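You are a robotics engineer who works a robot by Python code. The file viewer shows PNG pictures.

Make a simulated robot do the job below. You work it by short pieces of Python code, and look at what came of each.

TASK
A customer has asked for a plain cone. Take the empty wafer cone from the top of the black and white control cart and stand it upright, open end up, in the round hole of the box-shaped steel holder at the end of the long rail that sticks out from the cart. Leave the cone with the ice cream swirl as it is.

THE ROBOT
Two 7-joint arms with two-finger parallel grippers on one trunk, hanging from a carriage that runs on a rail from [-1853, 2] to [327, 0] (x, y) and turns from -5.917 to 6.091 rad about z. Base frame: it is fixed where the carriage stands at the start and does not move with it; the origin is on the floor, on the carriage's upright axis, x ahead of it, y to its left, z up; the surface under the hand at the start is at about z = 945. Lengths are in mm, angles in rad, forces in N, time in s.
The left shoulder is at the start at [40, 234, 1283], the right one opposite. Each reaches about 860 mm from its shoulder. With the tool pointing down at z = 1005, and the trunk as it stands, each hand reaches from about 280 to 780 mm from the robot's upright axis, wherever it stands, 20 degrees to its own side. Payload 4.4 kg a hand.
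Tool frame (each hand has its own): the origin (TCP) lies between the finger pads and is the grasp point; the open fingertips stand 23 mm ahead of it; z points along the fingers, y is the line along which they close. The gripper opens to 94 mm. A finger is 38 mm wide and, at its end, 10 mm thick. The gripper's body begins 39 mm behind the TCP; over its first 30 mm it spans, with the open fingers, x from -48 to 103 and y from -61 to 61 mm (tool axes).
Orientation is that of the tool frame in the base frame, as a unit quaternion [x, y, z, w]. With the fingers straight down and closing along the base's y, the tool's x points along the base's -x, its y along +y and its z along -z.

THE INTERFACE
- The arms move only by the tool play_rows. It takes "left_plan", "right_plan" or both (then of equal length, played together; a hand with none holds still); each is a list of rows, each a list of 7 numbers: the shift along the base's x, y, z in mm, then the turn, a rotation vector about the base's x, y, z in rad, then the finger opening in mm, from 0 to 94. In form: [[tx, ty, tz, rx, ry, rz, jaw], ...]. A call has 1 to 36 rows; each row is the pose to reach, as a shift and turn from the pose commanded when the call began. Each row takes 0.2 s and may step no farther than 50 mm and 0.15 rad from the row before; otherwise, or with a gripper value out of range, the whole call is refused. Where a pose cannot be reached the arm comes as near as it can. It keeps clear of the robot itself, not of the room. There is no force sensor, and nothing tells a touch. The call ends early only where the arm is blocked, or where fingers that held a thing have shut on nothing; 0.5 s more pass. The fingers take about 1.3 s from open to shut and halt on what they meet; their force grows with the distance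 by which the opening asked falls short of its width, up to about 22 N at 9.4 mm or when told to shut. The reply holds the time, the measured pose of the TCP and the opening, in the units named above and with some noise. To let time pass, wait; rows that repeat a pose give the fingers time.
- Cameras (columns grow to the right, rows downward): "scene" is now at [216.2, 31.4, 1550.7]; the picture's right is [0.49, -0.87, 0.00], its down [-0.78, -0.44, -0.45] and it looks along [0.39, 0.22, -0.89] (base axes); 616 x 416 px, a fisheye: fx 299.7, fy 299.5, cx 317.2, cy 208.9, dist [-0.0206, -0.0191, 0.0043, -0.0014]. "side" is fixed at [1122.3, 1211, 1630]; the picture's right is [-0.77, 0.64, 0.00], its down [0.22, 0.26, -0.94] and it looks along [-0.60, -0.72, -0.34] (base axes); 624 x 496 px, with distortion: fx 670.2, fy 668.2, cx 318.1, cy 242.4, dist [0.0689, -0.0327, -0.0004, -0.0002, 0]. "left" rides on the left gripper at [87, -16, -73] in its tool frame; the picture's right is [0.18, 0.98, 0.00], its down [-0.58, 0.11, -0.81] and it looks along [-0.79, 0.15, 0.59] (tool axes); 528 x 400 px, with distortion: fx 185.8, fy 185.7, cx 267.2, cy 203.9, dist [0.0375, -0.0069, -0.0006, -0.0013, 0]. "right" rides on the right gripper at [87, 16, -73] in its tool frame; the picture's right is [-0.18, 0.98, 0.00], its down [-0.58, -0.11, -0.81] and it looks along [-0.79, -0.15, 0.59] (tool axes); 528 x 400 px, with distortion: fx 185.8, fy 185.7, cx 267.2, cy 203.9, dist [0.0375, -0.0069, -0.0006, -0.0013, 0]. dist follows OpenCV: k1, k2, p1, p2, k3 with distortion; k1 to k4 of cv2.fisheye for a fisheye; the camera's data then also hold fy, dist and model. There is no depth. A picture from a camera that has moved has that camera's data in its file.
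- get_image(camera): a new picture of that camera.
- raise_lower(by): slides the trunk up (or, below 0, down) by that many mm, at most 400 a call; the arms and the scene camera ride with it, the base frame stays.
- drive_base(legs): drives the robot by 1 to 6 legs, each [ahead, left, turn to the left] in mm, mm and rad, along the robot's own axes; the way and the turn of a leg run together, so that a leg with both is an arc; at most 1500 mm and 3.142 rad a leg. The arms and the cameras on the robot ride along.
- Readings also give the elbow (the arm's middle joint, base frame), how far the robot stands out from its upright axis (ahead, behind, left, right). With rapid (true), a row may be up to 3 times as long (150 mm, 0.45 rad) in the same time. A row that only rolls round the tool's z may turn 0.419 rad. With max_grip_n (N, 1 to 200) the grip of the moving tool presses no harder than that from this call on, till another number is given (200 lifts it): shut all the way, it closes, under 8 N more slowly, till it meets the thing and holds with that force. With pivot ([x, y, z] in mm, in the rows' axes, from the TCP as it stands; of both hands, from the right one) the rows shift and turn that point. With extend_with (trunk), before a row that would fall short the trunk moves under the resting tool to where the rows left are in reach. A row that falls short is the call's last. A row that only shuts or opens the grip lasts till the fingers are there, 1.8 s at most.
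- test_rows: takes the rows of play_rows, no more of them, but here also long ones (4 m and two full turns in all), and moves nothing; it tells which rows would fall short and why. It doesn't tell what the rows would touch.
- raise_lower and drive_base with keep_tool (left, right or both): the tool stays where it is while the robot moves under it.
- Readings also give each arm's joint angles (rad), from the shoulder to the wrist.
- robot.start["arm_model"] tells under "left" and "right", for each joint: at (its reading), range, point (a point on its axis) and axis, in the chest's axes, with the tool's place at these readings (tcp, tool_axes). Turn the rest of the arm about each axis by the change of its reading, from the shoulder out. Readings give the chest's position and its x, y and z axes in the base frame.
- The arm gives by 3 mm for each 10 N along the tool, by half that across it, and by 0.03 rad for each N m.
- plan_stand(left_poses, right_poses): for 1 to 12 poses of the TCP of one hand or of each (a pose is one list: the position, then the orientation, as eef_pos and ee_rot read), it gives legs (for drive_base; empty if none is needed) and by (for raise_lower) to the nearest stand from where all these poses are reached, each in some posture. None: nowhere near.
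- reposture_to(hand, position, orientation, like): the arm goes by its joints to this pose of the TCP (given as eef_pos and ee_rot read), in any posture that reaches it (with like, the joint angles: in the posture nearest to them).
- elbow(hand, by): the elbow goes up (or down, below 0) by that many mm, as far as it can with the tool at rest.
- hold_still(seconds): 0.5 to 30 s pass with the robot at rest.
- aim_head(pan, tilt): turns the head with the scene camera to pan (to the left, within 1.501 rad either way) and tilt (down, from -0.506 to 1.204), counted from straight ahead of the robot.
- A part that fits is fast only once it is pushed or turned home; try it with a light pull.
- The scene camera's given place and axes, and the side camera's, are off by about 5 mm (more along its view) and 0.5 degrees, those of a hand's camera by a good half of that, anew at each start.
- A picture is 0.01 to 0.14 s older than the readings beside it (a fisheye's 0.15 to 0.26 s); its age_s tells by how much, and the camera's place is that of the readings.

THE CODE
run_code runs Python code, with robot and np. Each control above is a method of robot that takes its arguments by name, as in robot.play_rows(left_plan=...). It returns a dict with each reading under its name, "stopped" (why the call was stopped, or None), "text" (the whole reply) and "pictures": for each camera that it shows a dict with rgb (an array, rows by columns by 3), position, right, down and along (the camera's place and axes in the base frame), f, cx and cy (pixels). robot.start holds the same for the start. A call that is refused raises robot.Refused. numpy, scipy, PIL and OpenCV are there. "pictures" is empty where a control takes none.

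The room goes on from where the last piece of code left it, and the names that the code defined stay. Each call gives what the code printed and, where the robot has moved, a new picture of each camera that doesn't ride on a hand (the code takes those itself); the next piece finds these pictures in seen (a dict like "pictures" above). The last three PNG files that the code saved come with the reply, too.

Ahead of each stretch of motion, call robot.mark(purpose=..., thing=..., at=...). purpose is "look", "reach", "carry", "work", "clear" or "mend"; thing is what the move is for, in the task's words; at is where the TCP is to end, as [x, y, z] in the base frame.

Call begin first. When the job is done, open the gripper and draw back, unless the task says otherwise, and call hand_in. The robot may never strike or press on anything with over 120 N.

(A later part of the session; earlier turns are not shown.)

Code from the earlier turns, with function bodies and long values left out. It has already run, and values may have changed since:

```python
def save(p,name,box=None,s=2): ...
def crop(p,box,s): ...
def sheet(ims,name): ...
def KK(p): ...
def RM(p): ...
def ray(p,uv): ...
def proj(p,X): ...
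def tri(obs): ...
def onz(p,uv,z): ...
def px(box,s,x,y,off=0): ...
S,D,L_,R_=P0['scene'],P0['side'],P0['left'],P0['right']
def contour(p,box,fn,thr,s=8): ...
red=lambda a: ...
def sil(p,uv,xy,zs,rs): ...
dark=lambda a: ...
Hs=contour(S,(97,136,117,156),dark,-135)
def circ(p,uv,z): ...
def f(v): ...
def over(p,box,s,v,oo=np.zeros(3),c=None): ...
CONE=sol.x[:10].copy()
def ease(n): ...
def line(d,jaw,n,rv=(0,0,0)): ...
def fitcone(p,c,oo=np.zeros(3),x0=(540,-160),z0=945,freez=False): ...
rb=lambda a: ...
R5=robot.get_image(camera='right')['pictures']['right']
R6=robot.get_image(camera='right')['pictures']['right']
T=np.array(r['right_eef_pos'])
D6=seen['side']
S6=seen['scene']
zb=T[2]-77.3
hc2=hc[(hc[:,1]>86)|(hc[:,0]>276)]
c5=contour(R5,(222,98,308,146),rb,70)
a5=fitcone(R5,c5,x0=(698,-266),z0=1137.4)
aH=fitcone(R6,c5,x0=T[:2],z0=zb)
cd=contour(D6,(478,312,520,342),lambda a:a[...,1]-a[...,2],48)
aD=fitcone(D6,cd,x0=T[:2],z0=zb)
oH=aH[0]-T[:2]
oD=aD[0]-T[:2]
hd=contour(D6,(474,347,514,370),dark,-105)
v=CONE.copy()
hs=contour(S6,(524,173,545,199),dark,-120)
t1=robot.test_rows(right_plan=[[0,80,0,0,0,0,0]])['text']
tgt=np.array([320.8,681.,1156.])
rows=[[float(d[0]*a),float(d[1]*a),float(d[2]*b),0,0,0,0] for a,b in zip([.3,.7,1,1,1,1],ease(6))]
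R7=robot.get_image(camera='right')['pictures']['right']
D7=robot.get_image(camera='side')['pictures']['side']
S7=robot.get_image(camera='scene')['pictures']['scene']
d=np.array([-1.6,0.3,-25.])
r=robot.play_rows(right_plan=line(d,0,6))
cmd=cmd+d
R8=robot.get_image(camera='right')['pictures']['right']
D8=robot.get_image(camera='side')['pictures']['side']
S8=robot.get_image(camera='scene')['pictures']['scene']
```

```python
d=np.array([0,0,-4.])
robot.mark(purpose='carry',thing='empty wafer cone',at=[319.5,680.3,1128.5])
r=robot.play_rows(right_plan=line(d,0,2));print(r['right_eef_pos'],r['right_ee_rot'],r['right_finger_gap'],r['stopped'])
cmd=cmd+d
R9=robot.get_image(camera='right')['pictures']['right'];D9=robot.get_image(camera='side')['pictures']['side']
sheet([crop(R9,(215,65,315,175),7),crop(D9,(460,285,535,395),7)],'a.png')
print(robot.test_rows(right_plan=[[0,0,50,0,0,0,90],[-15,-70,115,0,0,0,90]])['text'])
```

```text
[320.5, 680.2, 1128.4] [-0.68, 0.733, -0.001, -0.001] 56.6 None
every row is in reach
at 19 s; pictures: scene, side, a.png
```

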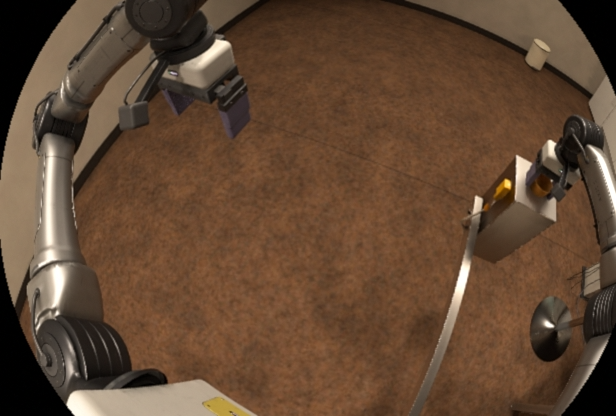

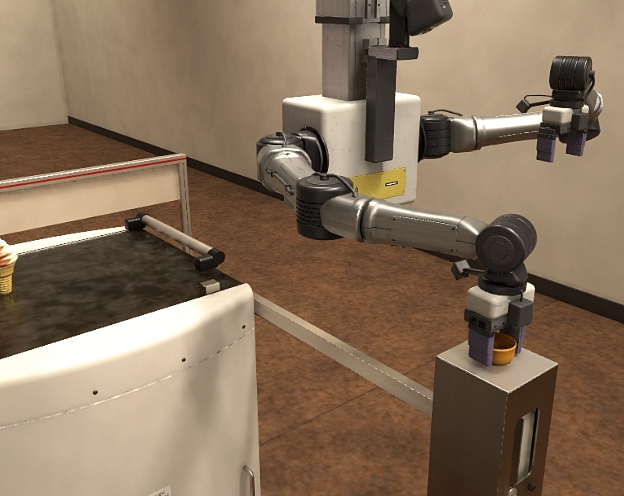

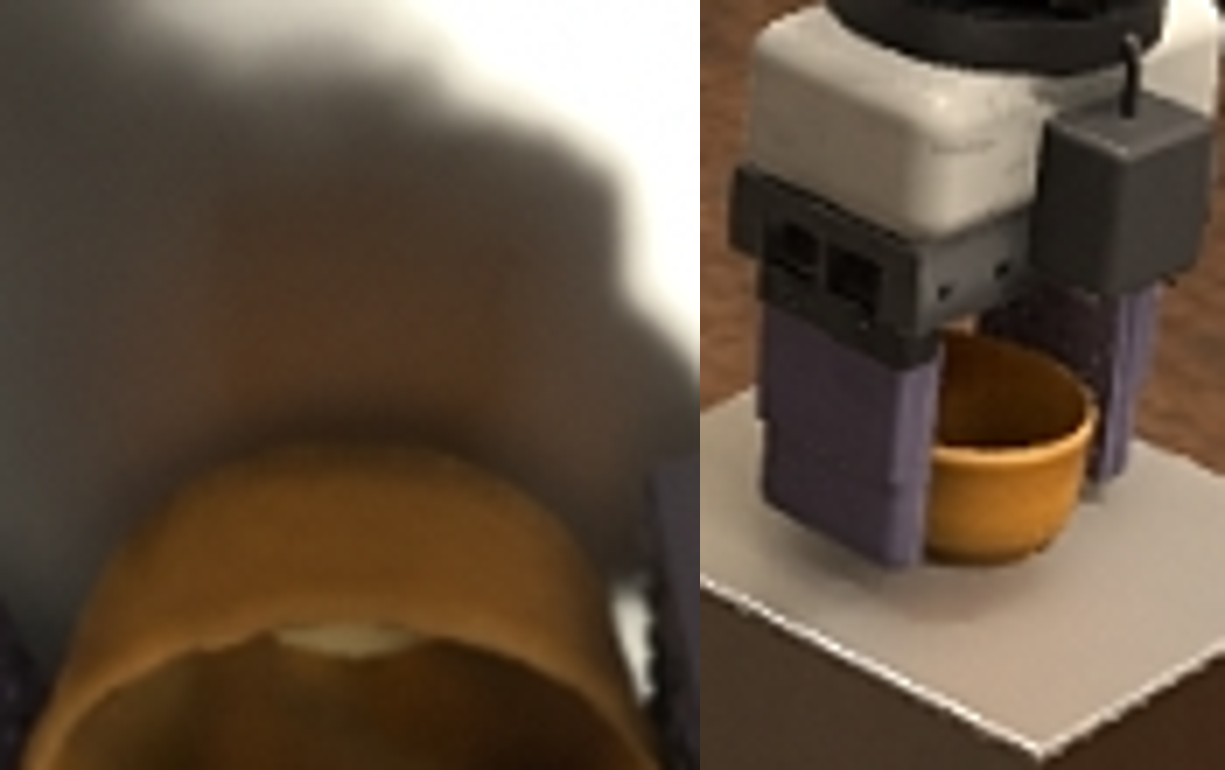

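```python
d=np.array([-15,-70,115.])
robot.mark(purpose='clear',thing='empty wafer cone',at=(cmd+d).tolist())
r=robot.play_rows(right_plan=[[0,0,0,0,0,0,84]]);print(r['right_finger_gap'],r['stopped'])
if r['right_finger_gap']>75:
    c1=np.array([0,0,100.])
    r=robot.play_rows(right_plan=[(2*s*(1-s)*c1+s*s*d).tolist()+[0,0,0,94] for s in ease(8)]);print(r['text'])
R10=robot.get_image(camera='right')['pictures']['right'];D10=robot.get_image(camera='side')['pictures']['side']
save(R10,'r.png')
v=CONE.copy();v[:3]=[320.5,680.5,1128.4-77.3]
sheet([crop(D10,(450,285,545,395),6),over(D10,(450,285,545,395),6,v,np.r_[oD,0]),crop(D,(0,220,40,330),6),crop(D10,(0,220,40,330),6)],'a.png')
```

```text
83.7 None
clock: 22.1
left_eef_pos: [-257.9, 412.2, 1306.0]
left_ee_rot: [-0.68, 0.734, 0.0, 0.0]
left_finger_gap: 94.1
left_joint angles: [1.672, 1.044, -1.101, 2.119, 1.93, -2.009, 1.169]
left_elbow: [-524.5, 289.1, 1317.4]
right_eef_pos: [305.2, 610.6, 1241.1]
right_ee_rot: [-0.68, 0.733, -0.001, 0.0]
right_finger_gap: 93.7
right_joint angles: [1.731, 0.613, -1.499, 1.251, -1.497, 1.77, -2.492]
right_elbow: [450.4, 326.3, 1335.4]
right joints allow a turn about the tool's z of: [5.411, -0.524]
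trunk travel left (down, up): [-421.0, 349.0]
robot x, y, heading: [1.6, 0.5, 1.497]
stands out: [686.0, 94.0, 621.0, 497.0]
chest position: [-0.0, 0.1, 1283.9]
chest axes: [[0.0773, 0.997, 0.0001], [-0.997, 0.0773, 0.0], [0.0, -0.0001, 1.0]]
head pan, tilt: [0.51, 1.107]
at 22 s; pictures: scene, side, r.png, a.png
```

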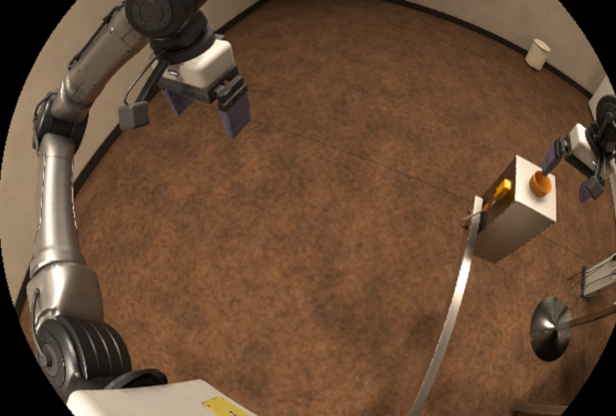

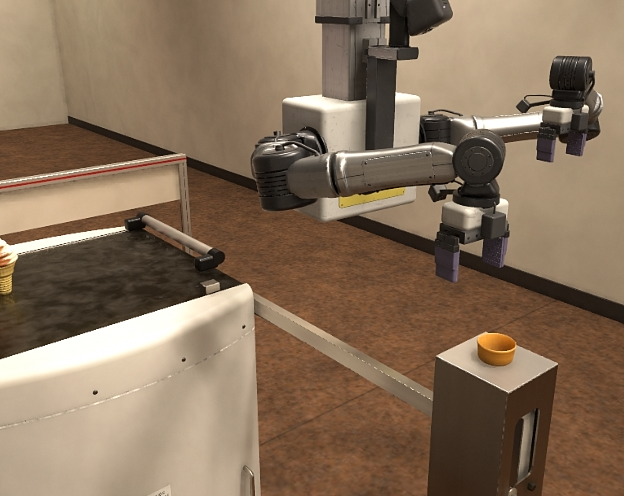

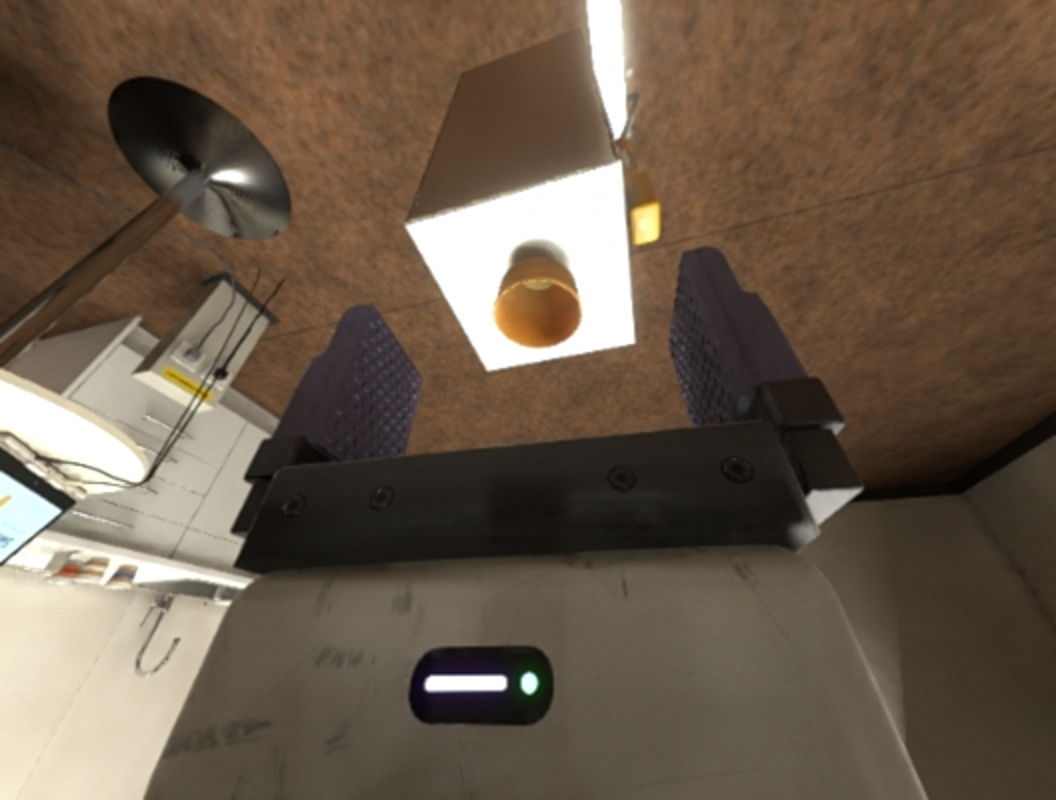

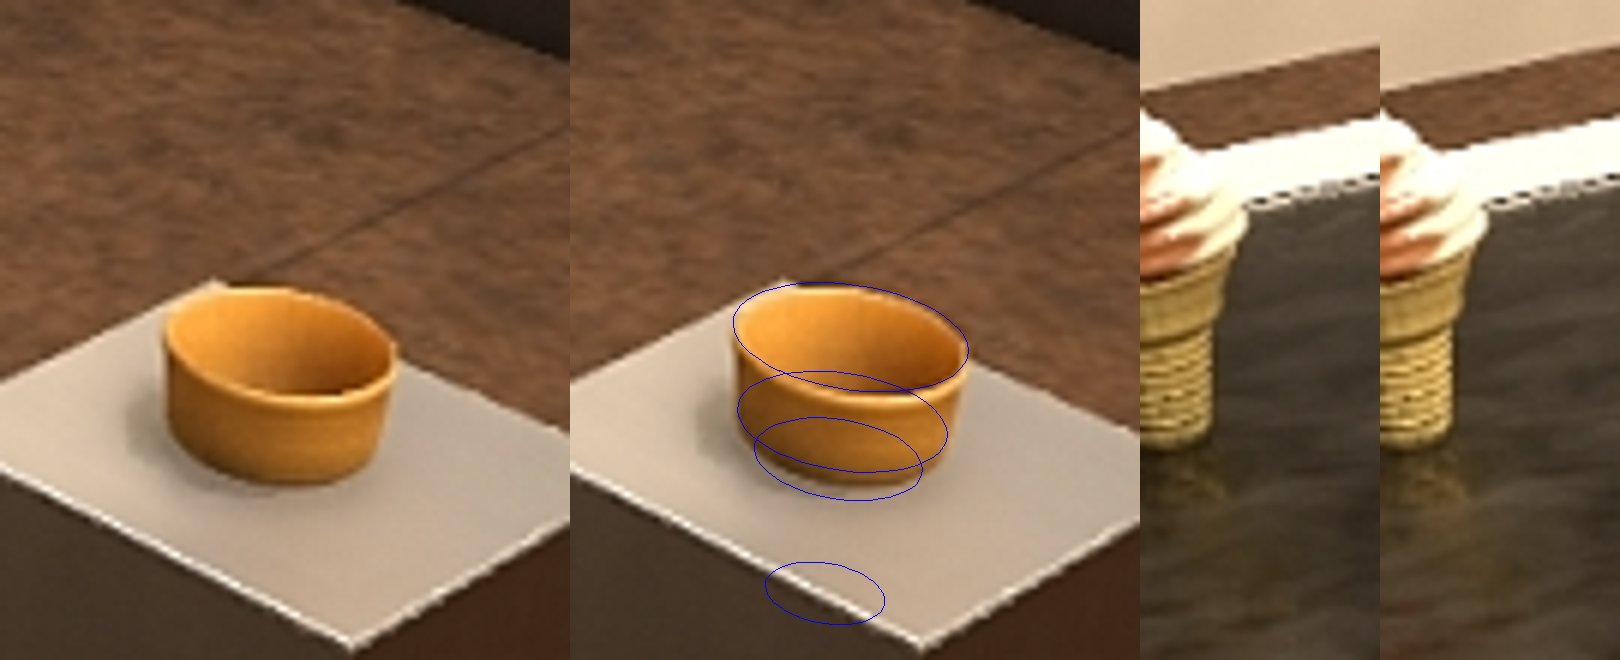

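Request:
hand_in()

```text
Handed in.
```

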